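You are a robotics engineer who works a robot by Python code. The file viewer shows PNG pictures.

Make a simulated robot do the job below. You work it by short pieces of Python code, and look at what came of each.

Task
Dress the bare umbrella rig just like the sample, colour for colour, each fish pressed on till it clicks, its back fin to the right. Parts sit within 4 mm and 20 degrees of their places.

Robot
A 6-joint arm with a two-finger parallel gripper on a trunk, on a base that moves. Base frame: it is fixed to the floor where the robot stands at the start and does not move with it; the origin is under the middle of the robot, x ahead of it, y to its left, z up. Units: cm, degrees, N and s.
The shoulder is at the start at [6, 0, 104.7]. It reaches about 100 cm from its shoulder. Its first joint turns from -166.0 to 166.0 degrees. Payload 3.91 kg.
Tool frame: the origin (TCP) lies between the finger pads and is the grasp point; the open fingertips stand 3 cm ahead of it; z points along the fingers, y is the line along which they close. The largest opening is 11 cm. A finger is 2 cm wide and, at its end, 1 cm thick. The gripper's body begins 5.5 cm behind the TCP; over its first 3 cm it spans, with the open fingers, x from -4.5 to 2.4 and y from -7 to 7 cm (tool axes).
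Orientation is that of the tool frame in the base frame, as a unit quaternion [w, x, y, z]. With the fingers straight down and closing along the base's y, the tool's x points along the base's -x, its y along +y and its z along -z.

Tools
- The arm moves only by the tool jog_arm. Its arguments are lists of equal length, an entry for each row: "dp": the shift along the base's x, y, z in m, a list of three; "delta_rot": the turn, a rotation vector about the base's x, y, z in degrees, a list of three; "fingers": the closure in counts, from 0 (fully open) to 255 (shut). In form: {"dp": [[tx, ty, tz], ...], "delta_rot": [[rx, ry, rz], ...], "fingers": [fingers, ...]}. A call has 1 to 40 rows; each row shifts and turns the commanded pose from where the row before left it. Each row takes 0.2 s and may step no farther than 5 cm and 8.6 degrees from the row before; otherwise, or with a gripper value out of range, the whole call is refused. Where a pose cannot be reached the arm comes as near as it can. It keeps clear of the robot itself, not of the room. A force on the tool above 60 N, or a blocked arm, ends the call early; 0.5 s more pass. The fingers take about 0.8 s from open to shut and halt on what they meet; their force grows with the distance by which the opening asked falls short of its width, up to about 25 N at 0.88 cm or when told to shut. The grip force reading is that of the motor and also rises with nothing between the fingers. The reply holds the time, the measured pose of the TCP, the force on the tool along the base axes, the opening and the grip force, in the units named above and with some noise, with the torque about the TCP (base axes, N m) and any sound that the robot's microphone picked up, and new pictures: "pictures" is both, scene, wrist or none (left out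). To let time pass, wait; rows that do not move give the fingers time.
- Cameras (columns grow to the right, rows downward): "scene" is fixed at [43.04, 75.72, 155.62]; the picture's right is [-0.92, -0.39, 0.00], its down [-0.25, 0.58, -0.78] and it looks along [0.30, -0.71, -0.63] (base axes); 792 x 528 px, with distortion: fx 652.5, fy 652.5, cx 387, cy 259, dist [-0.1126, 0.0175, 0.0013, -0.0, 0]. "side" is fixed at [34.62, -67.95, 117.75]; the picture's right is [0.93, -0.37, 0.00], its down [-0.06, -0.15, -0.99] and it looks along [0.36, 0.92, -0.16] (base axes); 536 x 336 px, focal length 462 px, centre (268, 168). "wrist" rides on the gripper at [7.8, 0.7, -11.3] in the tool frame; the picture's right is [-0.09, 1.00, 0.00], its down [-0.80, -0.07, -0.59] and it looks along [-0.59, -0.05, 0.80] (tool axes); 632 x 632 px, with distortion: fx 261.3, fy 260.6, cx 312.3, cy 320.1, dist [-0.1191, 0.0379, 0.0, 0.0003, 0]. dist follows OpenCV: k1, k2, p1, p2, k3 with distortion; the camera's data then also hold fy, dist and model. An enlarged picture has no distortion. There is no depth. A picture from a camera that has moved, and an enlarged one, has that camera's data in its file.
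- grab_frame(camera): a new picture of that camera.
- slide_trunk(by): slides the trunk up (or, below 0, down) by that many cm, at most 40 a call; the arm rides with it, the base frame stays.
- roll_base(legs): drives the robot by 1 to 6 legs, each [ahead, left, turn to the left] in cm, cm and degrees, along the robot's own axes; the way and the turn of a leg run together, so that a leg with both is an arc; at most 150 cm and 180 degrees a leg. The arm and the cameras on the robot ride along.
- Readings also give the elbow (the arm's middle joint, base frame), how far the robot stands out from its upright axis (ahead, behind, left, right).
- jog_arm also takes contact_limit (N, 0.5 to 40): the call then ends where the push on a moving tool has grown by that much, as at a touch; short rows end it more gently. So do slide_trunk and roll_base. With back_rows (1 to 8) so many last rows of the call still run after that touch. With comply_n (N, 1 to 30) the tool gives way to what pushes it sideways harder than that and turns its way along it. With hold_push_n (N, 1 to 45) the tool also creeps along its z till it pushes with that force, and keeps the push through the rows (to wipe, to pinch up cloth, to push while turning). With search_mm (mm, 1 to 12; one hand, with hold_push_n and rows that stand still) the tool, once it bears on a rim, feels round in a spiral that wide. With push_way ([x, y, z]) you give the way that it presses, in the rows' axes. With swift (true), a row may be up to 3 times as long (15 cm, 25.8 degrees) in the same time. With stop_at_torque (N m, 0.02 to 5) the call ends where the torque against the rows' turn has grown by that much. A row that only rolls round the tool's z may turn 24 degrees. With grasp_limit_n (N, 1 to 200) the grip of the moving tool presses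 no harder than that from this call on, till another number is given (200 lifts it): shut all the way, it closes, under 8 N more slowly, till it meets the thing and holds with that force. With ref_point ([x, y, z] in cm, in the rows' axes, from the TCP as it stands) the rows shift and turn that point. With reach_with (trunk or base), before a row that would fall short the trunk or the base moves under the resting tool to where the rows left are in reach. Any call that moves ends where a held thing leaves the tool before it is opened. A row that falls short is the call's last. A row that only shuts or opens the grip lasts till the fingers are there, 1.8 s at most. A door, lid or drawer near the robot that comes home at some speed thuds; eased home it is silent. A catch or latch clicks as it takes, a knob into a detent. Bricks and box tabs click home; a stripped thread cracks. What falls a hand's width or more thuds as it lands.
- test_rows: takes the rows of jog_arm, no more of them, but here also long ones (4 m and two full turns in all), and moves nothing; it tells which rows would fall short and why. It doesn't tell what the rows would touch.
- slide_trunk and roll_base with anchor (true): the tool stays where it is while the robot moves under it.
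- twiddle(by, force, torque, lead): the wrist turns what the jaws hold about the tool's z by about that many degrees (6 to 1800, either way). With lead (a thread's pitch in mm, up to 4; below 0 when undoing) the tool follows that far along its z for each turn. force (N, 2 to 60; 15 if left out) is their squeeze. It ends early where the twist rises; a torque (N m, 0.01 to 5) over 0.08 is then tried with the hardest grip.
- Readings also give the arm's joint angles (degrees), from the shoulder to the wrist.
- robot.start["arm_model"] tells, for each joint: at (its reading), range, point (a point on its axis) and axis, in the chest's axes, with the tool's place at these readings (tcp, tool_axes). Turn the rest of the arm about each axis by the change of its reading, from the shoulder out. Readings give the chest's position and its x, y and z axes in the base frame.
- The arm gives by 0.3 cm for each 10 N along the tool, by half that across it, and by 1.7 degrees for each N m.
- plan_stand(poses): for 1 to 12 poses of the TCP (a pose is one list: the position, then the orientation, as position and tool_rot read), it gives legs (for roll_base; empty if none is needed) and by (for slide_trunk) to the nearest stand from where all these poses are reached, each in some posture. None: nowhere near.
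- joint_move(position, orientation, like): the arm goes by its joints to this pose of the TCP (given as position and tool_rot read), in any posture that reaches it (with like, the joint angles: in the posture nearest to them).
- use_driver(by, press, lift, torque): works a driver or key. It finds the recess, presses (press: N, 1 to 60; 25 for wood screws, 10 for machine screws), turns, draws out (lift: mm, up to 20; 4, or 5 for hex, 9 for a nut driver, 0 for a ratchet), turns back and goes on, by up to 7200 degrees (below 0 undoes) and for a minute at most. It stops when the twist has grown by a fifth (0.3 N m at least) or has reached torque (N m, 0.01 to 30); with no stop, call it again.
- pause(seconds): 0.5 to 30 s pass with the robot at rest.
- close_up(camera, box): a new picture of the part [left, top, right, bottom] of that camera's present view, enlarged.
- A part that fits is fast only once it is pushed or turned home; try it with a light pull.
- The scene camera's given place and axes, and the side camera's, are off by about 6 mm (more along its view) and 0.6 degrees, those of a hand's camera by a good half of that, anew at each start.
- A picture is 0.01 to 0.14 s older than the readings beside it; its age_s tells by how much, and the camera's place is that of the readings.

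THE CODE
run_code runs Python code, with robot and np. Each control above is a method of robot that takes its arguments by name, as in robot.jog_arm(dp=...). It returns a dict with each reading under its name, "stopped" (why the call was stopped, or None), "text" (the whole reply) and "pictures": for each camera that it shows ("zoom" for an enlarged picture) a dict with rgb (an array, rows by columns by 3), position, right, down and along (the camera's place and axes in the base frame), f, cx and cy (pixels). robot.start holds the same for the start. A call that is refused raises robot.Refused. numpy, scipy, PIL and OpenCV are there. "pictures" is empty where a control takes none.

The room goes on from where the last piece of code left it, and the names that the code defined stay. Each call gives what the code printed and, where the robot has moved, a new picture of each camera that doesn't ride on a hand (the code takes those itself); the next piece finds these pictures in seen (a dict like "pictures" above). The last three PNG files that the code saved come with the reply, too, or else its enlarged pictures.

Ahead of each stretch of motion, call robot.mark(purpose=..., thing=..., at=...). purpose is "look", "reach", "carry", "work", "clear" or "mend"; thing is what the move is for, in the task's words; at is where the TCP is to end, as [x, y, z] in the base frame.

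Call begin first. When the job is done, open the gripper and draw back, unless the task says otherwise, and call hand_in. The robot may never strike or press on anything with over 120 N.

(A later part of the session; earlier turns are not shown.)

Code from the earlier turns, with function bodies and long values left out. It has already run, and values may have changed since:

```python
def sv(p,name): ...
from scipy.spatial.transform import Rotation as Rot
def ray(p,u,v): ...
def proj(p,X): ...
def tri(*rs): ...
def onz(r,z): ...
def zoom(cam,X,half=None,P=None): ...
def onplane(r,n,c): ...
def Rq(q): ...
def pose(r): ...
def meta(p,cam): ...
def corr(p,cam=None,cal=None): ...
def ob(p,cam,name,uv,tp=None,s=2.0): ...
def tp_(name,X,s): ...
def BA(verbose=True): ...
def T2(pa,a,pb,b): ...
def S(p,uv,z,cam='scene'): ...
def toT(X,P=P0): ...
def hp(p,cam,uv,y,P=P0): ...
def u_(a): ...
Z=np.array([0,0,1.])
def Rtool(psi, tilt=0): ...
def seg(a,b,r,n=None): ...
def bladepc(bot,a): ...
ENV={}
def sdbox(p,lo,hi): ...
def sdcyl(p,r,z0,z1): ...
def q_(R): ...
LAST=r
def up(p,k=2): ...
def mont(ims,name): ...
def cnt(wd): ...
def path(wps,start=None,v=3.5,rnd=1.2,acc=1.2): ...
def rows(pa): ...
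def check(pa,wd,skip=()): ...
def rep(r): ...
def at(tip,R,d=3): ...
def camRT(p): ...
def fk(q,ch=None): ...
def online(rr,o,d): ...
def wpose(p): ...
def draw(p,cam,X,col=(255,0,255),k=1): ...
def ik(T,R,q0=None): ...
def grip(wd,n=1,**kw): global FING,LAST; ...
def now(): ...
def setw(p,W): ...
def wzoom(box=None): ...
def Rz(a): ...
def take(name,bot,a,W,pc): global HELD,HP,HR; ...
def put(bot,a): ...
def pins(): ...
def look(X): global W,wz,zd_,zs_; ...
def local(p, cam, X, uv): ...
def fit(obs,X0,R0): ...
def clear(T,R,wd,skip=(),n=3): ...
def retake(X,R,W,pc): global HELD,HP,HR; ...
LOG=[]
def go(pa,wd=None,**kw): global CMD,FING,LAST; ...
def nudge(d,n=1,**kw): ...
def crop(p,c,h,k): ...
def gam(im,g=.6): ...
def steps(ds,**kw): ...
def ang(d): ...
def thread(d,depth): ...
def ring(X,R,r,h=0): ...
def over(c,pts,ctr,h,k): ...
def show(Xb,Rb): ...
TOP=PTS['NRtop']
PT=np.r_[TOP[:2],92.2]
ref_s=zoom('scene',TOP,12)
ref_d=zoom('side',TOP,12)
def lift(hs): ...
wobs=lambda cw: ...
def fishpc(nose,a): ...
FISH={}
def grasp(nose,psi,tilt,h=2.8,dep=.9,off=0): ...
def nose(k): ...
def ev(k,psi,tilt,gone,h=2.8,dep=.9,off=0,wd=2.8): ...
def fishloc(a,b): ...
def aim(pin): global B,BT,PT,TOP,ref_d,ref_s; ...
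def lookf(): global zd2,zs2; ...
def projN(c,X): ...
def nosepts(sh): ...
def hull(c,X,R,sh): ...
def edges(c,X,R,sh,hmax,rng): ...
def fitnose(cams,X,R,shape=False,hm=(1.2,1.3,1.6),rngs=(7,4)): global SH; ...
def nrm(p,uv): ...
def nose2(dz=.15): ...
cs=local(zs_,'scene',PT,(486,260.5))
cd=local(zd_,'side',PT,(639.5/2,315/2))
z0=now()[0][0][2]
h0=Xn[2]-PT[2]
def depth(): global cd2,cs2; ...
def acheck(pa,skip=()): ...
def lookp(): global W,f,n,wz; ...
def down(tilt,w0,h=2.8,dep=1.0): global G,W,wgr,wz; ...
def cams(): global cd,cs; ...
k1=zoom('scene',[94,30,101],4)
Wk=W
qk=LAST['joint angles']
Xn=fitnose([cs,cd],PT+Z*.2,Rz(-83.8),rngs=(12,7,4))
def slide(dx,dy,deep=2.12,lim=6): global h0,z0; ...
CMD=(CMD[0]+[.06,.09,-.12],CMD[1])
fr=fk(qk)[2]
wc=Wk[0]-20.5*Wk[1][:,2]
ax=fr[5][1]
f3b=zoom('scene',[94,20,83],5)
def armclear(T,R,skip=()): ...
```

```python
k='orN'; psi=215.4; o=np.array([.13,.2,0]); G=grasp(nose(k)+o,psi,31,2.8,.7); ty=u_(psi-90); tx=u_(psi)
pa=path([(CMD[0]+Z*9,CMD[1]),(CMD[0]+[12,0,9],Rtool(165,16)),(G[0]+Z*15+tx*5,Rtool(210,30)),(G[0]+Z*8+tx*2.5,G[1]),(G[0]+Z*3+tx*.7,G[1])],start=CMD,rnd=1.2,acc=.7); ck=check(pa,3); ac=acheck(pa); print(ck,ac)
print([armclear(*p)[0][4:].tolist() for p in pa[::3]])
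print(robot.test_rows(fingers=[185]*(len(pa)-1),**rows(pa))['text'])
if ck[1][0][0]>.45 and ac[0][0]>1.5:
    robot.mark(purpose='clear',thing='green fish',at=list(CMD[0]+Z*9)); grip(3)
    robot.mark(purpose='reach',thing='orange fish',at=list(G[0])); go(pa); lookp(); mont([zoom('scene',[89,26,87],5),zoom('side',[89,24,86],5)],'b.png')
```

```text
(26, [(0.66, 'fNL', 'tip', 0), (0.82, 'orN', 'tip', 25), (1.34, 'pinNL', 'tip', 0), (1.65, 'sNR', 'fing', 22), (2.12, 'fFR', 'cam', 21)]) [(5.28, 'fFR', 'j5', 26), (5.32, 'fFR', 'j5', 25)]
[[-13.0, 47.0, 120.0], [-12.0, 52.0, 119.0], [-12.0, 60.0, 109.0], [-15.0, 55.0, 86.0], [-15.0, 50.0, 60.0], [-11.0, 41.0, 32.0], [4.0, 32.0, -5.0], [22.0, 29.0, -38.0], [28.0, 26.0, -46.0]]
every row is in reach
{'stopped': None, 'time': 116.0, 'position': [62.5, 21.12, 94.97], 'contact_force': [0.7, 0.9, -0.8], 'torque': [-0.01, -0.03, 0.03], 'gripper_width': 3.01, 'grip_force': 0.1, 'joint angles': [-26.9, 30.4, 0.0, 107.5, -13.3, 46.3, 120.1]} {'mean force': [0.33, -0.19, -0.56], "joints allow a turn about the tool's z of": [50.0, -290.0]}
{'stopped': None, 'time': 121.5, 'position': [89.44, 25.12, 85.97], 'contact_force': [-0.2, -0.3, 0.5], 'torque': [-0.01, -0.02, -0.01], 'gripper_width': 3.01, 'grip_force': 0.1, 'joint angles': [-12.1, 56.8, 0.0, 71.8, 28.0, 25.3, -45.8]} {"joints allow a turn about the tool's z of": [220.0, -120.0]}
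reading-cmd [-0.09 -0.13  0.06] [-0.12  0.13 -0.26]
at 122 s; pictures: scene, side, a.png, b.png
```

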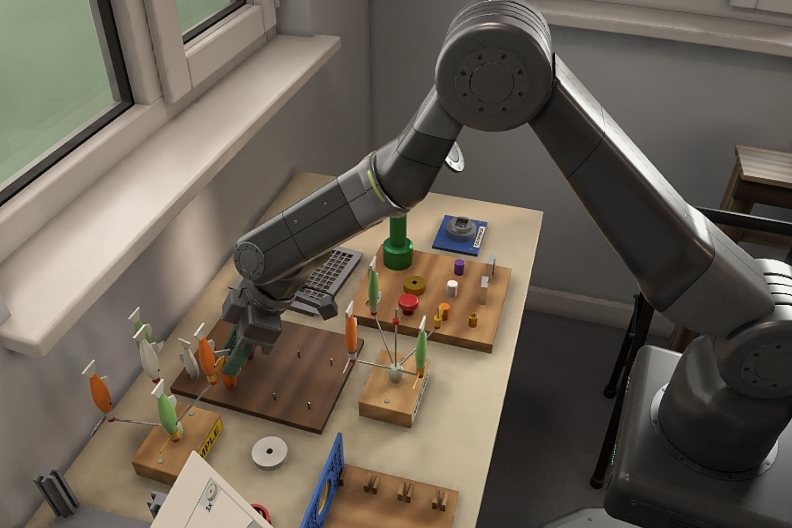

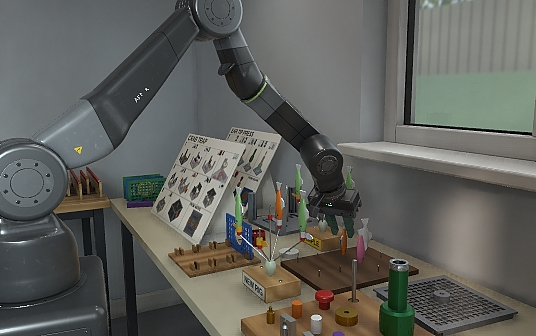

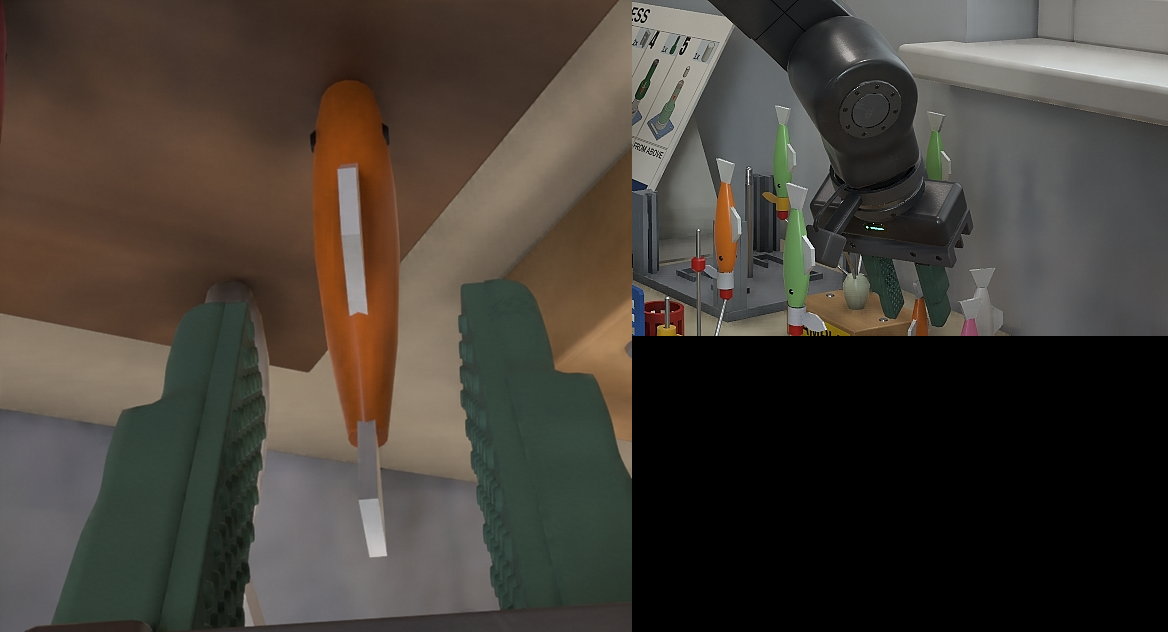

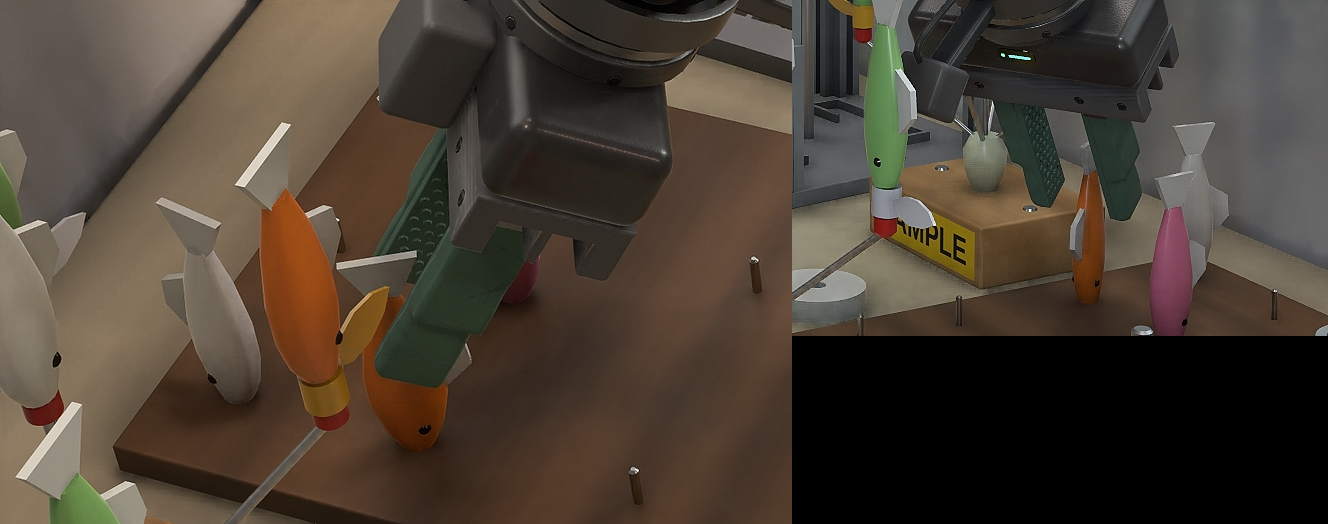

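```python
cw_=fishloc((369,499),(378,556)); c=nose(k)+[.14,.15,0]; print(c,(cw_-c)@tx,(cw_-c)@ty); c=c+ty*((cw_-c)@ty)
G=grasp(c,psi,31,2.8,.7); pa=path([(G[0]+Z*1.5+tx*.3,G[1]),G],start=CMD,v=1,acc=.5,rnd=.1)+[G]; print(check(pa,3))
go(pa)
if not LAST['stopped'] and np.abs(LAST['contact_force']).max()<3: grip(0)
wz,W=wzoom([231,200,381,350]); wgr=wz; mont([wz,zoom('side',c+Z*6,6)],'a.png')
```

```text
tail [91.97 27.2  86.2 ] 35.51554693950703 3.804732495168093
[90.98 26.34 78.19] -1.3105826950660255 0.12031214224193283
(7, [(0.51, 'orN', 'tip', 3), (0.79, 'pink', 'body', 5), (1.09, 'sNR', 'body', 3), (2.98, 'white', 'tip', 5), (3.34, 'fFL', 'cam', 0)])
{'stopped': None, 'time': 123.0, 'position': [89.93, 25.49, 82.97], 'contact_force': [0.0, 0.5, 0.4], 'torque': [0.02, 0.01, -0.01], 'gripper_width': 3.01, 'grip_force': 0.0, 'joint angles': [-12.4, 60.4, 0.0, 70.0, 29.8, 23.5, -47.5]} {"joints allow a turn about the tool's z of": [220.0, -120.0]}
reading-cmd [-0.13 -0.21 -0.  ] [-0.1   0.17 -0.27]
{'stopped': None, 'time': 123.8, 'position': [89.92, 25.49, 82.99], 'contact_force': [0.1, 0.7, 0.2], 'torque': [0.02, -0.02, -0.03], 'gripper_width': 1.25, 'grip_force': 24.5, 'joint angles': [-12.4, 60.4, 0.0, 70.0, 29.7, 23.6, -47.4]} {'mean force': [0.0, -0.07, 0.17], "joints allow a turn about the tool's z of": [220.0, -120.0]}
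at 124 s; pictures: scene, side, a.png
```

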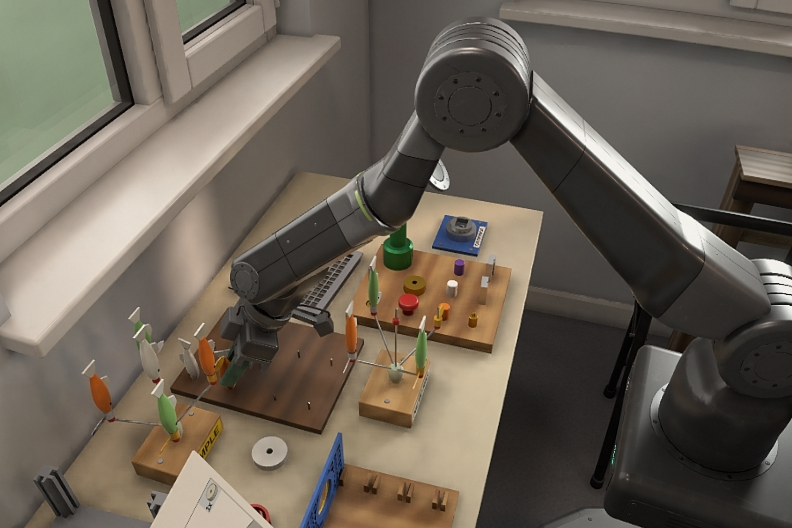

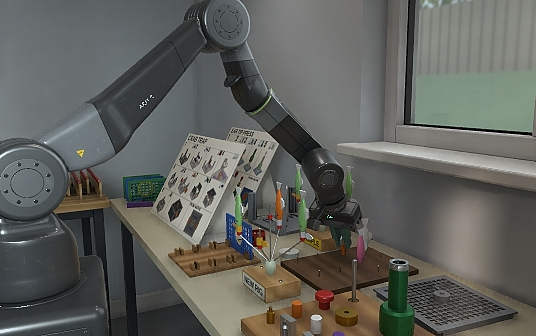

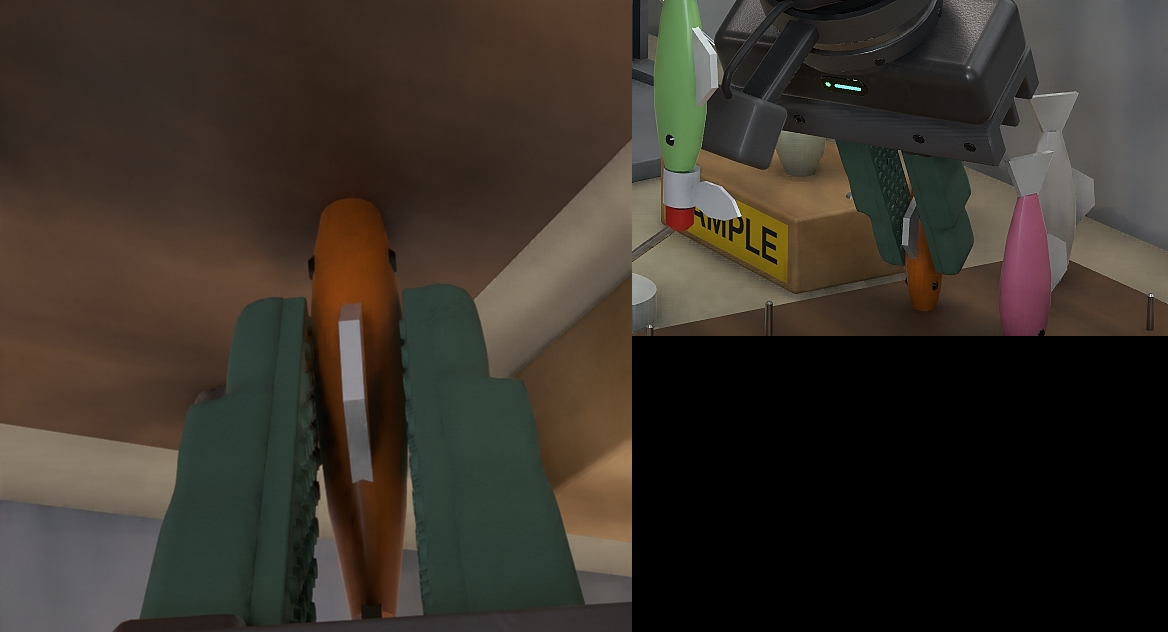

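```python
hv=corr(setw(wz,pa[0]),'wrist'); fd=u_(215.4)
print(hv['position'],hv['along'],[proj(hv,c+Z*8.02+fd*s) for s in (1.15,-1.15)],proj(hv,c+fd*.48),proj(hv,c+Z*6.6+fd*.45))
take(k,c,FISH[k][1],CMD,fishpc)
mont([draw(setw(wz,CMD),'wrist',[c+fd*.48,c+Z*6.6+fd*.45,c+Z*4.35+fd*2.1,c+Z*3.3+fd*2.1]),draw(zoom('side',c+Z*3,10),'side',[nose(k)])],'a.png')
```

```text
[77.53 17.47 91.1 ] [ 0.89  0.56 -0.32] [array([387.78, 698.36]), array([395.26, 743.62])] [361.65 246.45] [384.64 621.44]
in hand [2.5  0.09 5.07]
at 124 s; pictures: a.png
```

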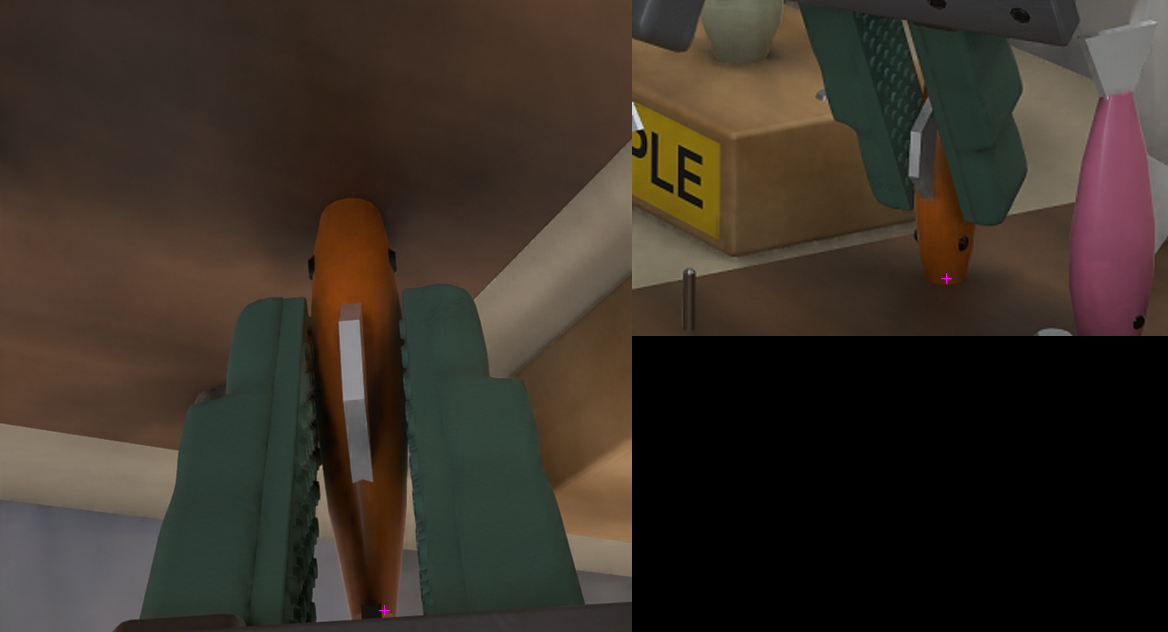

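```python
def orth(R): U,_,Vt=np.linalg.svd(R); return U@Vt
print(np.linalg.svd(CMD[1])[1]); CMD=(CMD[0],G[1].copy()); print(np.degrees(Rot.from_matrix(now()[0][1]@CMD[1].T).as_rotvec()))
_go=go
def go(pa,wd=None,**kw):
    global CMD
    r=_go(pa,wd,**kw); CMD=(CMD[0],orth(CMD[1])); return r
take(k,c,FISH[k][1],CMD,fishpc); ENV['tp_'+k]=seg(nose(k),nose(k)+Z*1.5,.15)
hv=corr(setw(wz,CMD),'wrist'); print(proj(hv,c+fd*.48),proj(hv,c+Z*6.6+fd*.45))
aim('NR')
e=put(PT+Z*.55+[.08,.2,0],-83.8)
p0=lift([0,.25,.75,1.5,2.2])
pa=p0[:-1]+path([(CMD[0]+Z*3.2+tx*.2,CMD[1]),(CMD[0]+Z*9+tx*1.5-ty*1,CMD[1]),(CMD[0]+[-5,-6,19],Rz(20)@CMD[1]),(e[0]+[11,2,8],Rz(-12)@e[1]),(e[0]+[2,0,7],e[1]),(e[0]+[0,0,3],e[1]),e],start=p0[-1],rnd=1.2); ck=check(pa,1.4); ac=acheck(pa); print(ck,ac, clear(e[0]-Z*2.6,e[1],3),armclear(e[0]-Z*2.6,e[1]))
print(robot.test_rows(fingers=[255]*(len(pa)-1),**rows(pa))['text'])
robot.mark(purpose='carry',thing='orange fish',at=list(e[0]-Z*2.6))
if min(x[0] for x in ck[1] if x[1] not in('tp_'+k,'pinNR'))>.7 and ac[0][0]>1.5:
    go(pa+[pa[-1]]); look(TOP); mont([ref_s,ref_d],'c.png')
```

```text
[1.68 1.6  1.06]
[-0.12  0.2  -0.27]
in hand [ 1.44 -0.    4.7 ]
[346.62 198.42] [371.25 611.03]
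(21, [(0.06, 'tp_orN', 'held', 1), (0.51, 'tp_orN', 'tip', 0), (0.52, 'pinNR', 'held', 20), (0.86, 'pink', 'body', 0), (0.93, 'sNR', 'body', 2)]) [(4.8, 'sNR', 'cap', 0), (4.93, 'fFR', 'j5', 1)] [(1.25, 'pinNR', 'tip'), (2.03, 'bNR', 'tip'), (3.54, 'pinC', 'tip')] (array([  10.,   35.,    0.,   96.,   34.,   63., -126.]), 0.0, [(14.63, 'fFR', 'j5'), (19.08, 'pinNR', 'j5')])
every row is in reach
{'stopped': None, 'time': 128.5, 'position': [63.56, 10.26, 97.53], 'contact_force': [0.1, 0.2, -0.1], 'torque': [0.01, 0.0, 0.01], 'gripper_width': 1.24, 'grip_force': 24.9, 'joint angles': [10.6, 32.2, 0.0, 95.1, 32.6, 66.4, -123.9]} {"joints allow a turn about the tool's z of": [290.0, -40.0]}
reading-cmd [-0.13 -0.09  0.01] [ 0.07  0.04 -0.05]
held bottom [63.5  11.46 92.76] target [63.56 11.34 92.11]
at 129 s; pictures: scene, side, a.png, b.png, c.png
```

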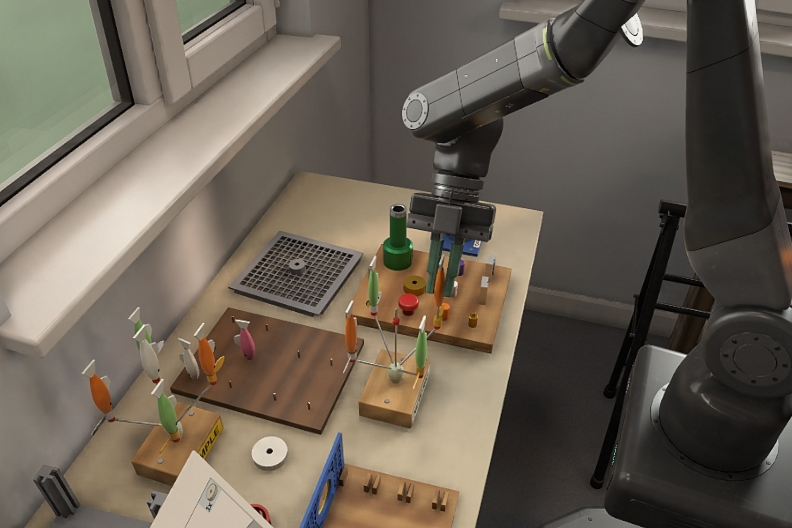

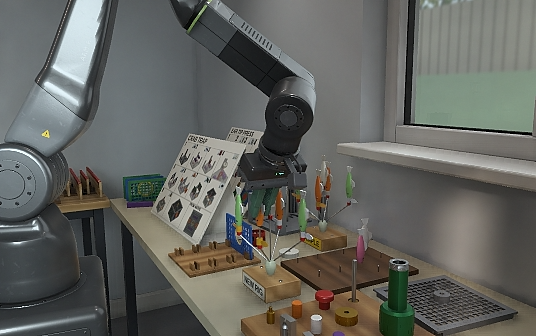

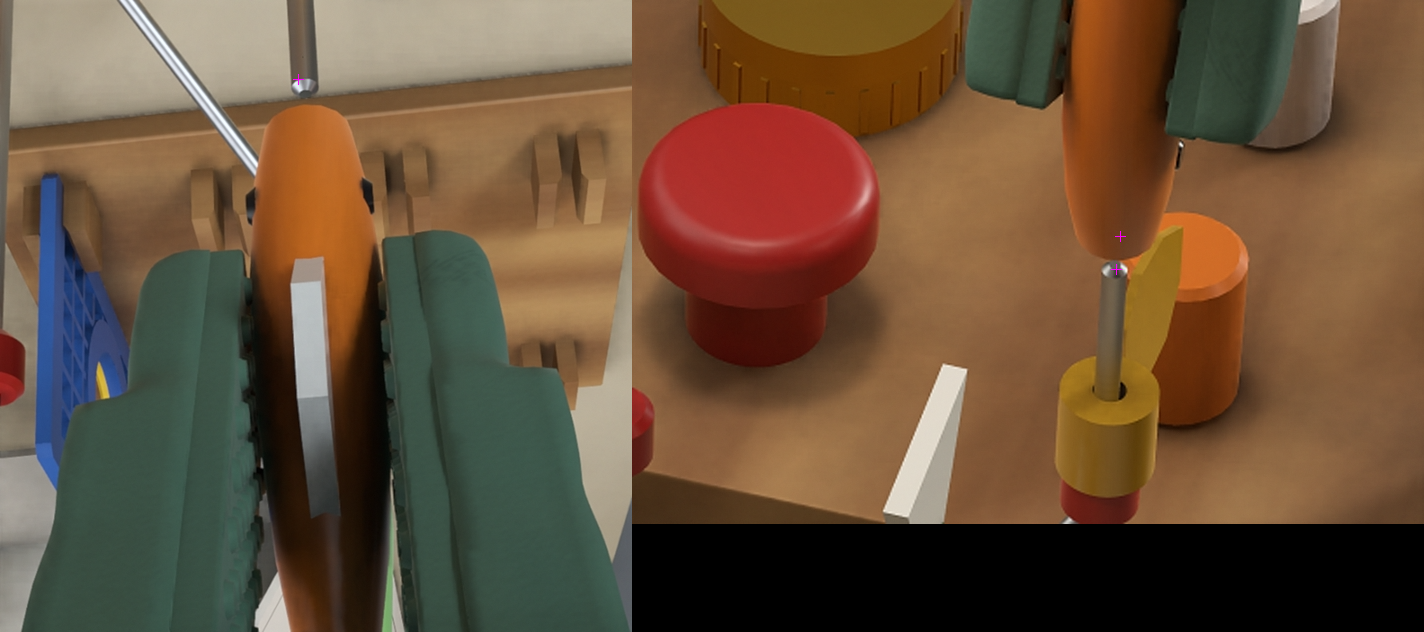

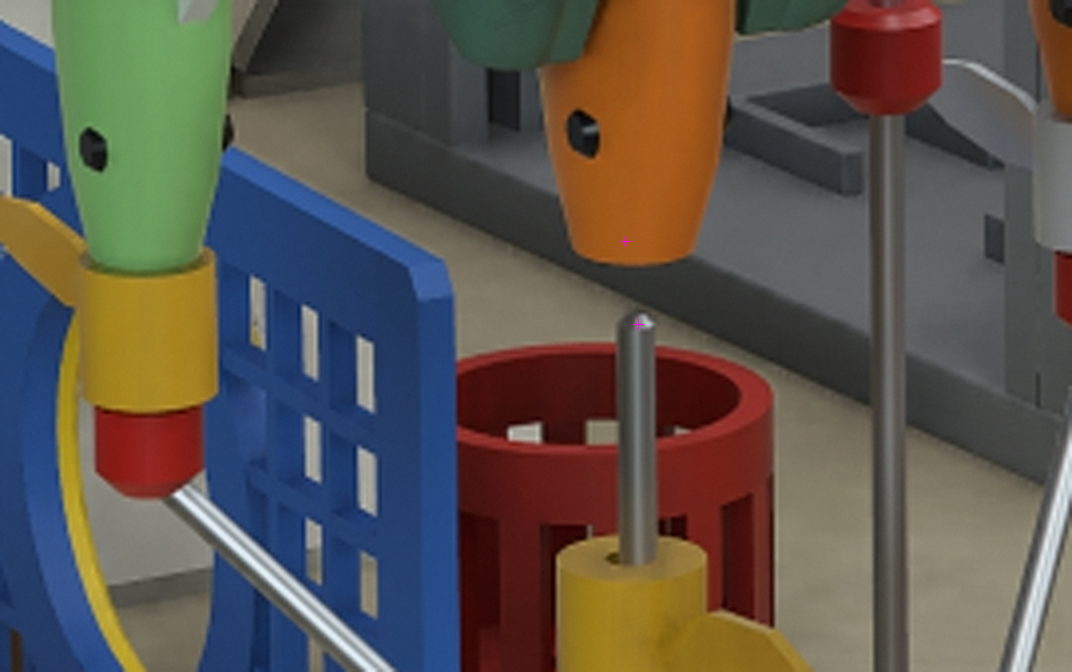

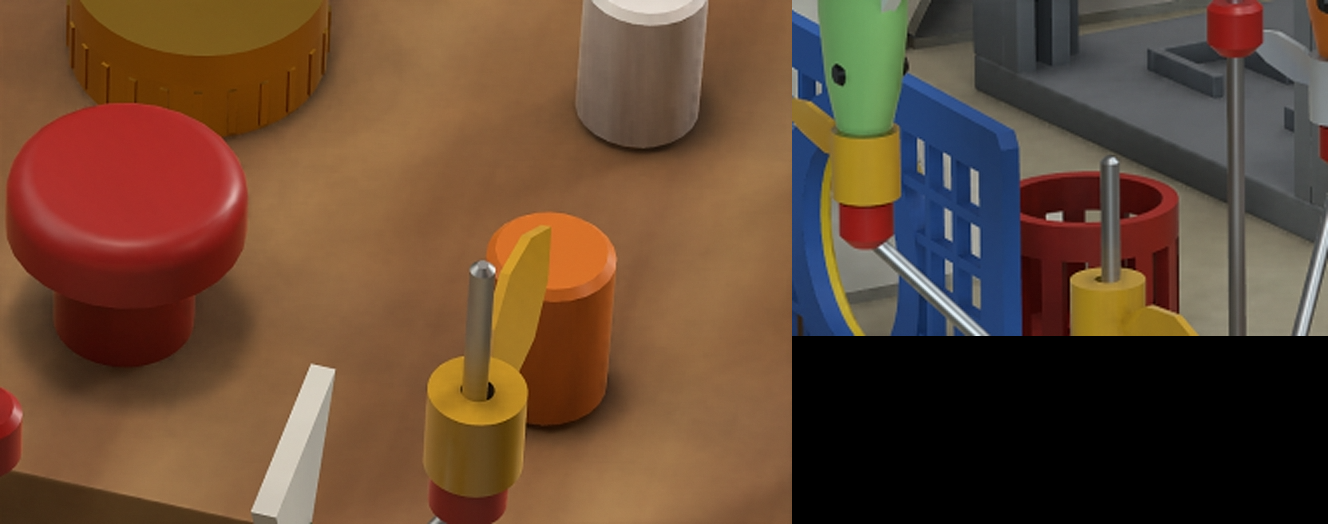

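```python
UV=((482,265),(636/2,313/2)); cams(); cw=local(wz,'wrist',PT,(305.5,94))
X0,er=tri(ray(cs,1117-632,235),ray(cd,633/2,251/2)); print(X0-PT,er)
Xn=fitnose([cs,cd,cw],X0,Rz(-83.8)); d=PT-Xn
if np.hypot(*d[:2])<.12:
    robot.mark(purpose='work',thing='orange fish',at=list(CMD[0]-Z*2.6)); CP=CMD; h=slide(d[0]*.8,d[1]*.8)
```

```text
[-0.01  0.01  0.5 ] [0. 0.]
nose-pin [-0.002, 0.011, 0.532] shape [0.48 0.47 1.03 0.62 1.16 0.75] med 0.4655883839998296 [64, 67, 80]
{'stopped': None, 'time': 130.8, 'position': [63.71, 10.15, 95.05], 'contact_force': [-2.3, 0.6, 2.0], 'torque': [-0.05, 0.04, 0.02], 'gripper_width': 1.25, 'grip_force': 25.5, 'joint angles': [10.7, 35.2, 0.0, 95.8, 33.5, 63.4, -126.1]} {"joints allow a turn about the tool's z of": [290.0, -40.0], 'heard': 'snap'}
reading-cmd [-0.09 -0.23  0.21] [-0.02  0.04 -0.04]
nose rel tip by readings -1.9228614395530599
at 131 s; pictures: scene, side, a.png, b.png
```

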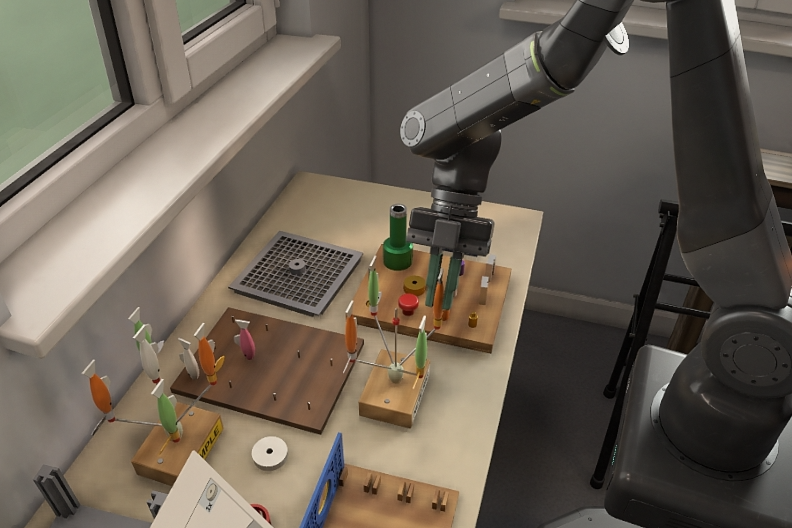

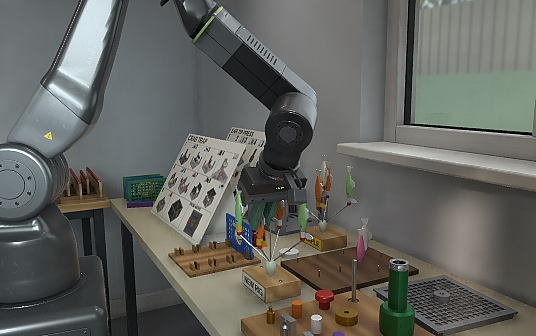

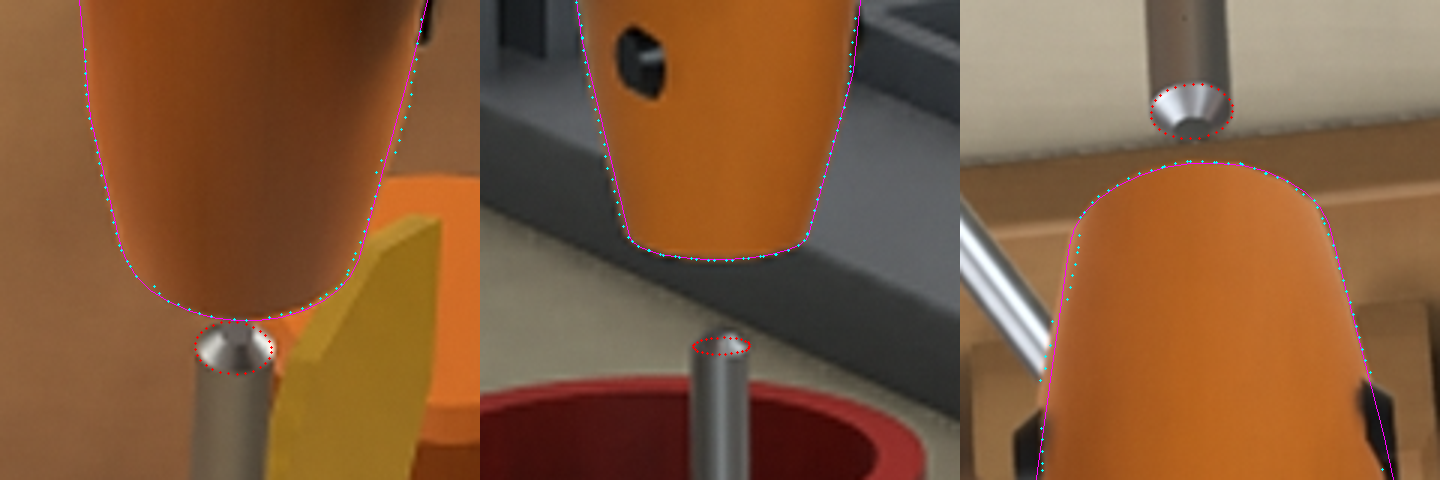

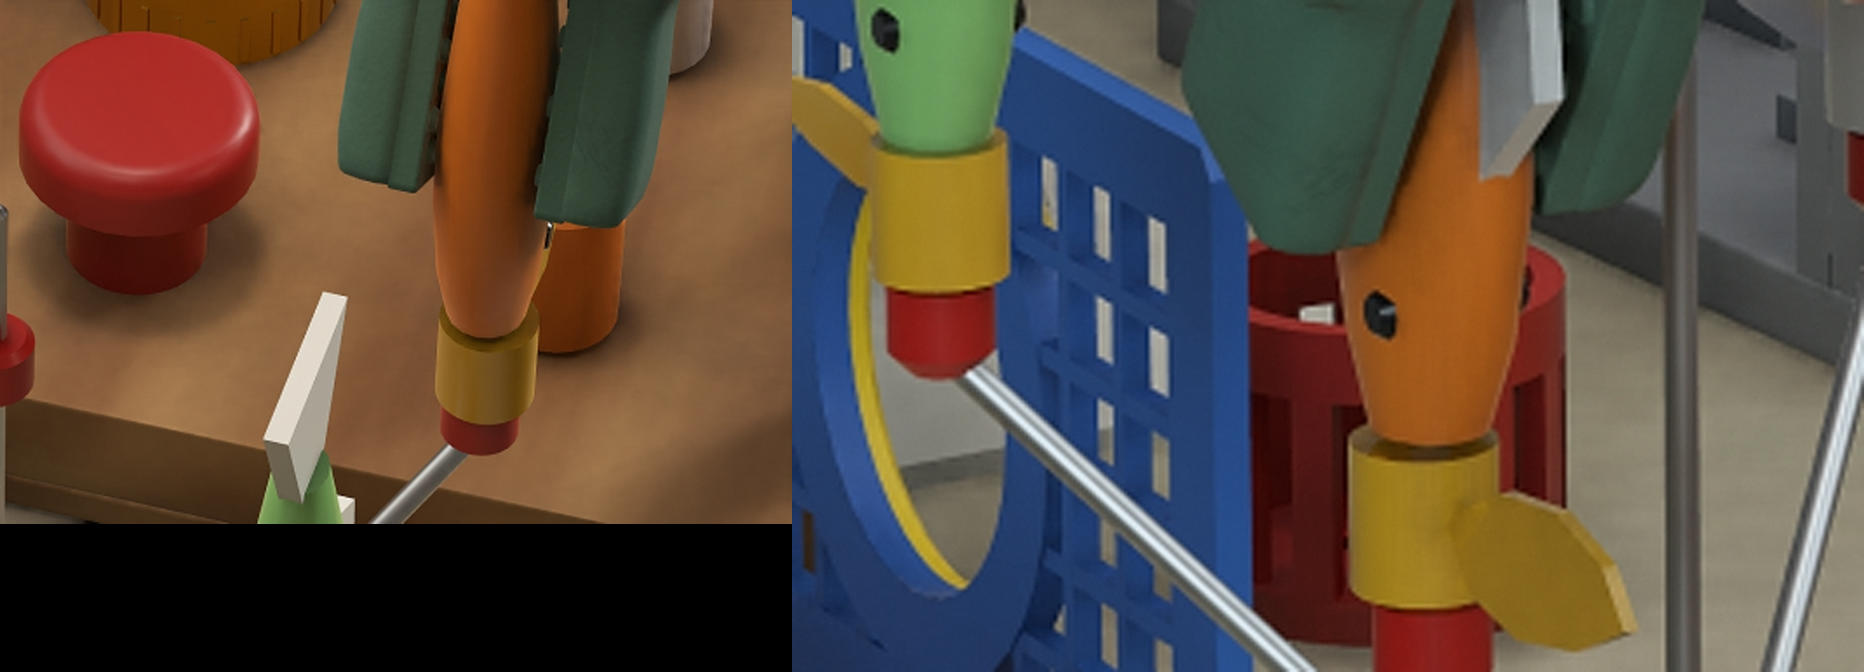

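```python
steps([[-.04,0,-.13],[0,0,0],[0,0,0]]); fz=LAST['mean force'][2]
steps([[0,0,min(max((fz+2)/24,.15),.33)],[0,0,0],[0,0,0]]); depth()
ENV['fNR']=fishpc(np.r_[TOP[:2],90.22],-83.8); HELD=None
k='white'; psi=199; o=np.array([.17,.2,0]); G=grasp(nose(k)+o,psi,18,2.9,.8); ty=u_(psi-90); tx=u_(psi)
print(ev(k,psi,18,[],h=2.9,dep=.8,wd=3.2))
pa=path([(CMD[0]+Z*8.5+u_(-83.8)*2,CMD[1]),(CMD[0]+[13,0,9],Rtool(235,24)),(G[0]+Z*13+tx*5-ty*3,G[1]),(G[0]+Z*8+tx*1.2,G[1]),(G[0]+Z*3+tx*.3,G[1])],start=CMD,rnd=1.2,acc=.7)
pt=[(T-o,R) for T,R in pa]; ck=check(pt,3.3); ac=acheck(pt); print(ck,ac)
```

```text
{'stopped': None, 'time': 131.5, 'position': [63.7, 10.16, 95.04], 'contact_force': [0.4, -0.4, 4.6], 'torque': [-0.01, 0.06, -0.01], 'gripper_width': 1.24, 'grip_force': 25.1, 'joint angles': [10.7, 35.2, 0.0, 95.9, 33.5, 63.3, -126.1]} {'mean force': [0.31, 0.02, 5.89], "joints allow a turn about the tool's z of": [290.0, -40.0]}
reading-cmd [-0.06 -0.22  0.32] [-0.04  0.01 -0.05]
{'stopped': None, 'time': 132.2, 'position': [63.71, 10.17, 95.04], 'contact_force': [-1.5, -1.7, -4.2], 'torque': [-0.1, 0.0, -0.01], 'gripper_width': 1.24, 'grip_force': 25.1, 'joint angles': [10.6, 35.1, 0.0, 95.9, 33.4, 63.3, -125.9]} {'mean force': [-1.84, -2.26, -4.58], "joints allow a turn about the tool's z of": [290.0, -40.0]}
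reading-cmd [ 0.04 -0.19  0.02] [-0.06  0.03 -0.07]
nose rel tip by readings -1.9079704293624076
([(1.37, 'sFR', 'body'), (1.4, 'sFR', 'body'), (1.71, 'sFR', 'body')], (array([-16.,  69.,  -0.,  51.,   2.,  42.,  -4.]), 0.0, [(1.12, 'sNR', 'cap'), (2.15, 'sC', 'cap')]))
(23, [(0.69, 'fNR', 'tip', 0), (0.97, 'white', 'tip', 22), (1.4, 'pinNR', 'tip', 0), (1.69, 'sFR', 'fing', 19), (1.95, 'sNR', 'body', 22)]) [(3.67, 'sC', 'cap', 23), (3.87, 'sC', 'cap', 22)]
at 132 s; pictures: scene, side, b.png
```

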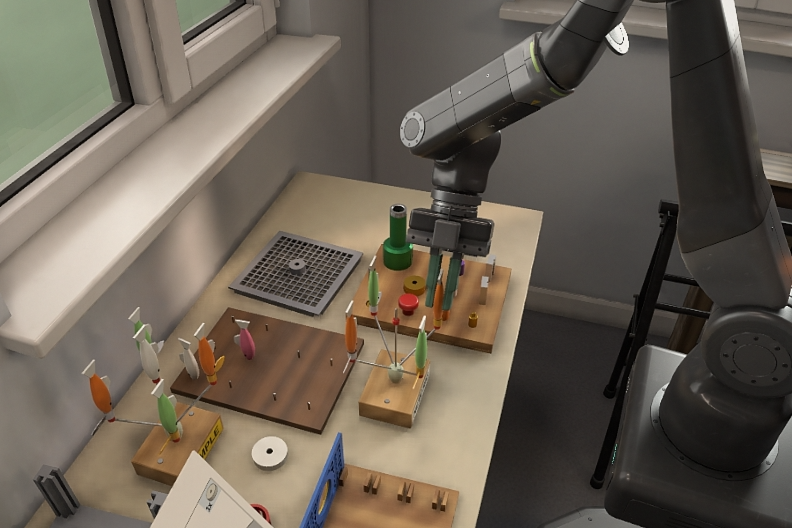

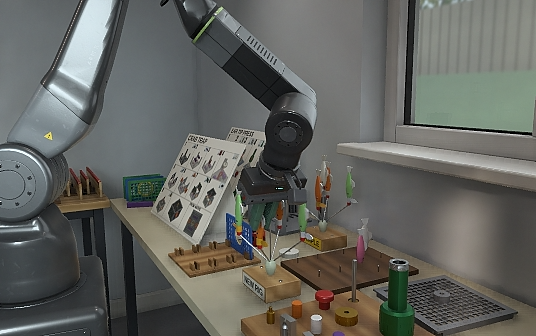

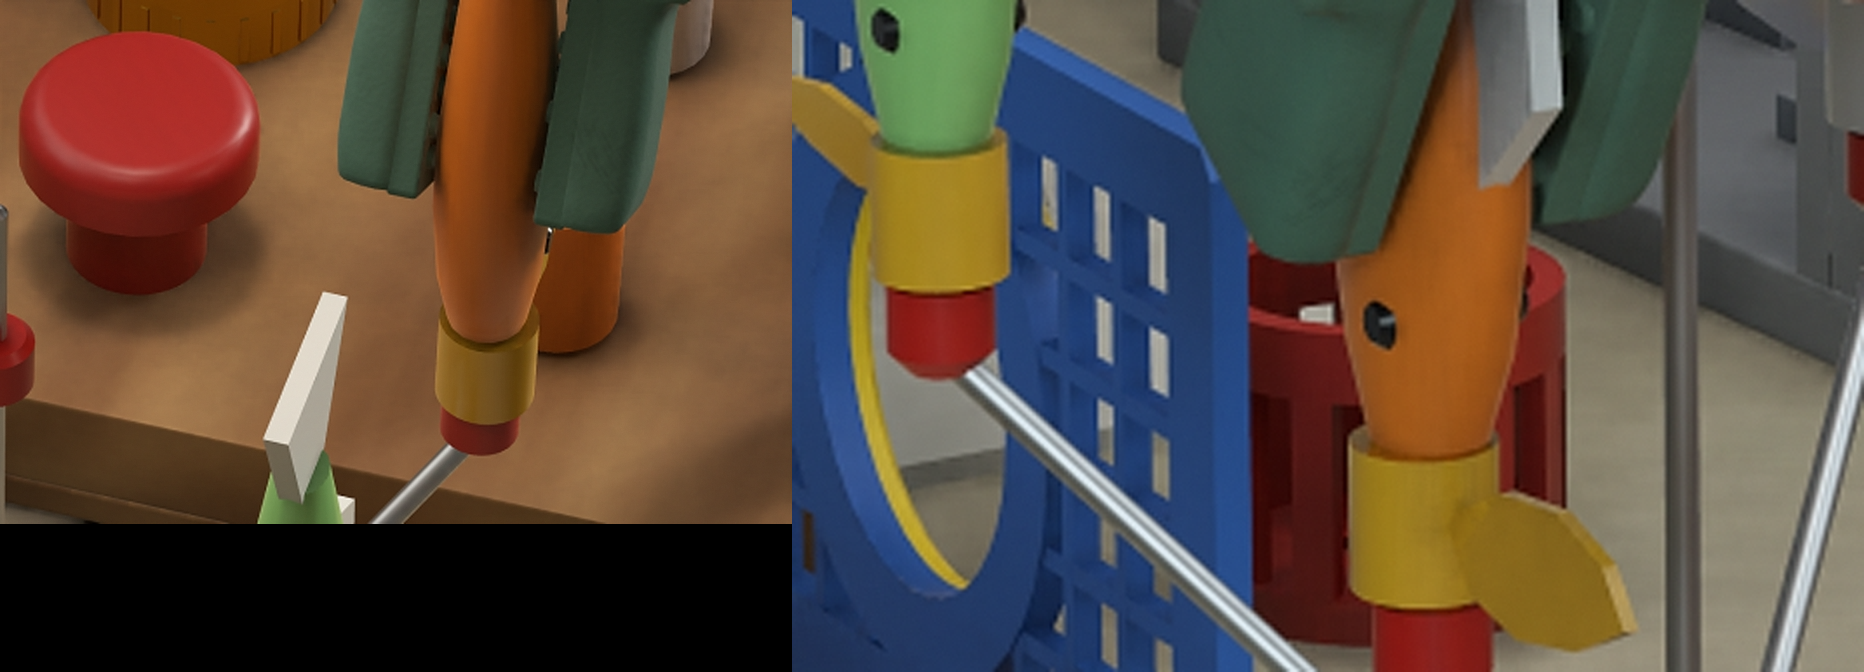

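```python
robot.mark(purpose='clear',thing='orange fish',at=list(CMD[0]+Z*8.5)); grip(3.3)
robot.mark(purpose='reach',thing='white fish',at=list(G[0])); go(pa); lookp(); mont([zoom('scene',[93,32,94],4),zoom('side',[93,30,94],4)],'b.png')
```

```text
{'stopped': None, 'time': 133.8, 'position': [63.65, 10.17, 95.11], 'contact_force': [-0.1, 0.1, 0.7], 'torque': [-0.01, -0.01, 0.0], 'gripper_width': 3.32, 'grip_force': 0.0, 'joint angles': [10.6, 35.0, 0.0, 95.9, 33.3, 63.3, -125.8]} {'mean force': [0.39, -0.69, -0.78], "joints allow a turn about the tool's z of": [290.0, -40.0]}
{'stopped': None, 'time': 138.8, 'position': [96.3, 26.59, 86.2], 'contact_force': [0.1, -0.4, -0.2], 'torque': [-0.03, 0.0, 0.01], 'gripper_width': 3.32, 'grip_force': 0.1, 'joint angles': [-15.6, 65.3, 0.0, 52.5, 1.7, 44.2, -4.2]} {"joints allow a turn about the tool's z of": [170.0, -160.0]}
reading-cmd [-0.09 -0.12  0.06] [ 0.16 -0.   -0.13]
at 139 s; pictures: scene, side, a.png, b.png
```

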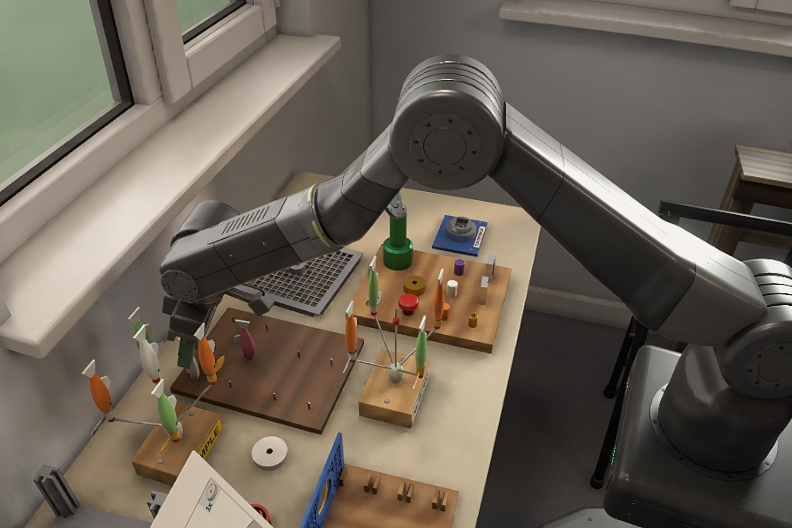

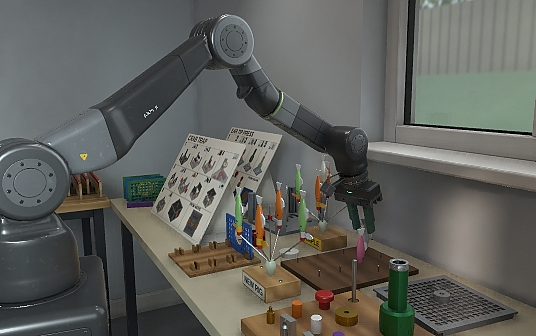

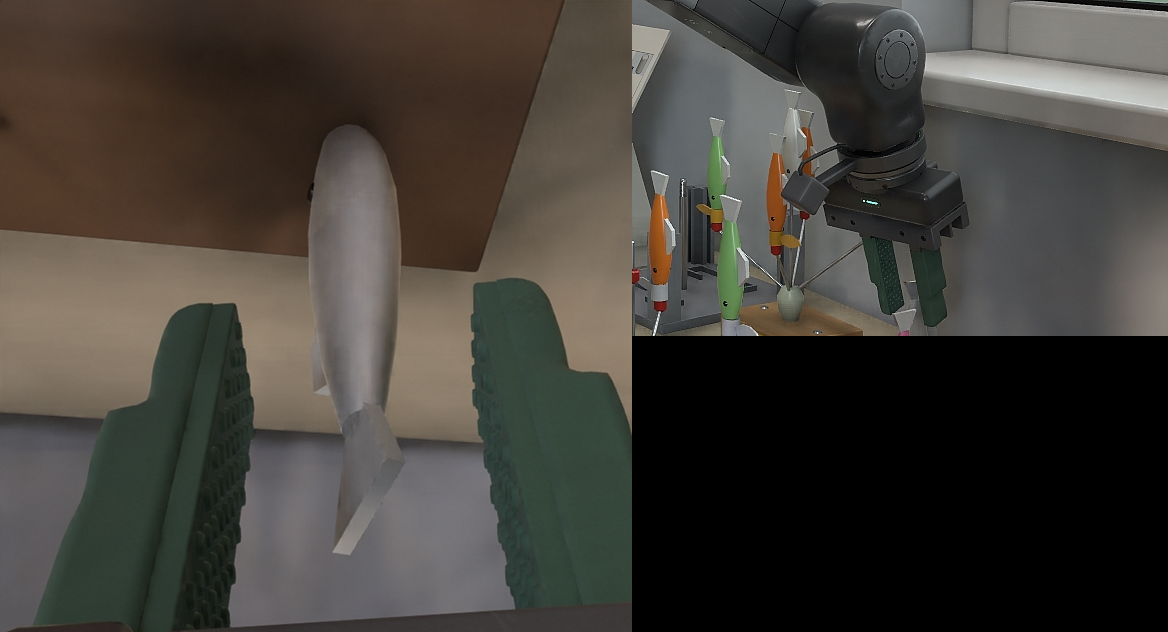

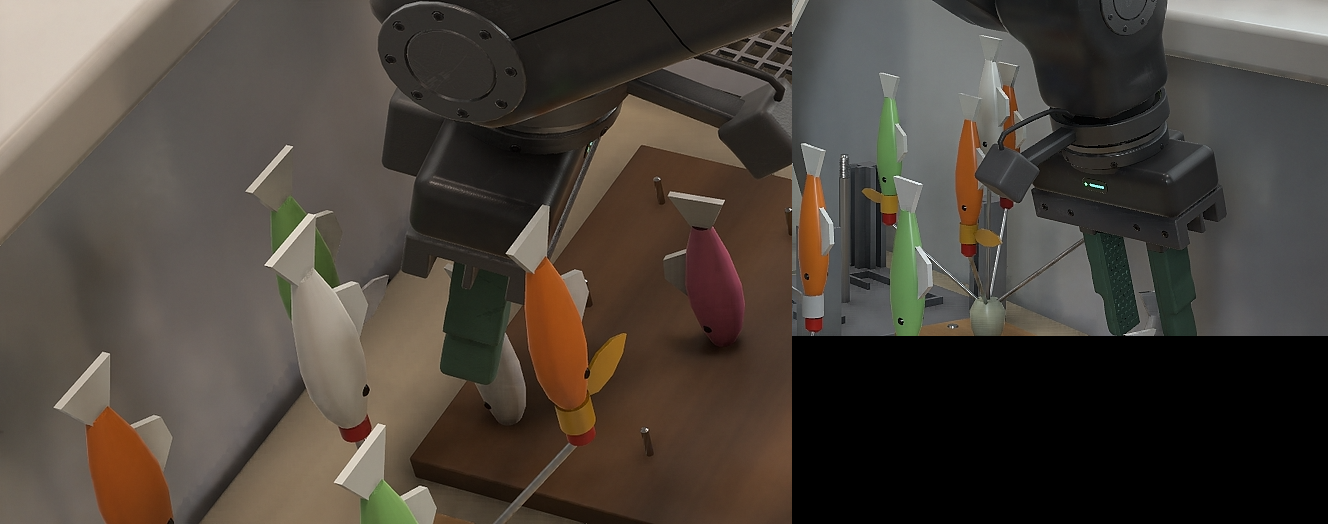

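```python
cw_=fishloc((395,460),(341,553)); c=nose(k)+[.15,.17,0]; print(c,(cw_-c)@tx,(cw_-c)@ty); c=c+ty*((cw_-c)@ty)
G=grasp(c,psi,18,2.9,.8); pa=path([(G[0]+Z*1.5+tx*.1,G[1]),G],start=CMD,v=.6,acc=.4,rnd=.1); print(check([(T-o,R) for T,R in pa],3.3),armclear(G[0]-o,G[1]))
go(pa,contact_limit=4)
if not LAST['stopped'] and np.abs(LAST['contact_force']).max()<3: grip(0,3)
wz,W=wzoom([231,200,381,350]); wgr=wz; mont([wz,zoom('side',c+Z*4,7)],'a.png'); sv(zoom('scene',c+Z*4,7),'b.png')
```

```text
tail [97.35 27.06 86.2 ] -3.9551516194898118 2.2916715988570493
[97.23 26.99 78.19] -0.13747218699363217 0.0264811688605387
(7, [(0.75, 'white', 'tip', 3), (1.33, 'sFR', 'body', 4), (1.91, 'sNR', 'body', 1), (2.15, 'pink', 'body', 6)]) (array([-16.,  68.,  -0.,  52.,   2.,  42.,  -4.]), 0.0, [(1.12, 'sNR', 'cap'), (2.17, 'sC', 'cap')])
{'stopped': None, 'time': 140.7, 'position': [96.66, 26.54, 83.14], 'contact_force': [-0.2, -0.5, 1.4], 'torque': [-0.02, 0.02, -0.01], 'gripper_width': 3.32, 'grip_force': 0.1, 'joint angles': [-15.5, 68.3, 0.0, 51.3, 1.8, 42.4, -4.4]} {"joints allow a turn about the tool's z of": [170.0, -160.0]}
reading-cmd [-0.   -0.19  0.04] [ 0.14 -0.   -0.11]
{'stopped': None, 'time': 141.9, 'position': [96.66, 26.58, 83.14], 'contact_force': [0.1, 0.6, 0.8], 'torque': [0.02, 0.0, 0.02], 'gripper_width': 1.24, 'grip_force': 24.1, 'joint angles': [-15.5, 68.4, 0.0, 51.2, 1.8, 42.5, -4.4]} {'mean force': [0.04, 0.08, -0.14], "joints allow a turn about the tool's z of": [170.0, -160.0]}
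at 142 s; pictures: scene, side, a.png, b.png
```

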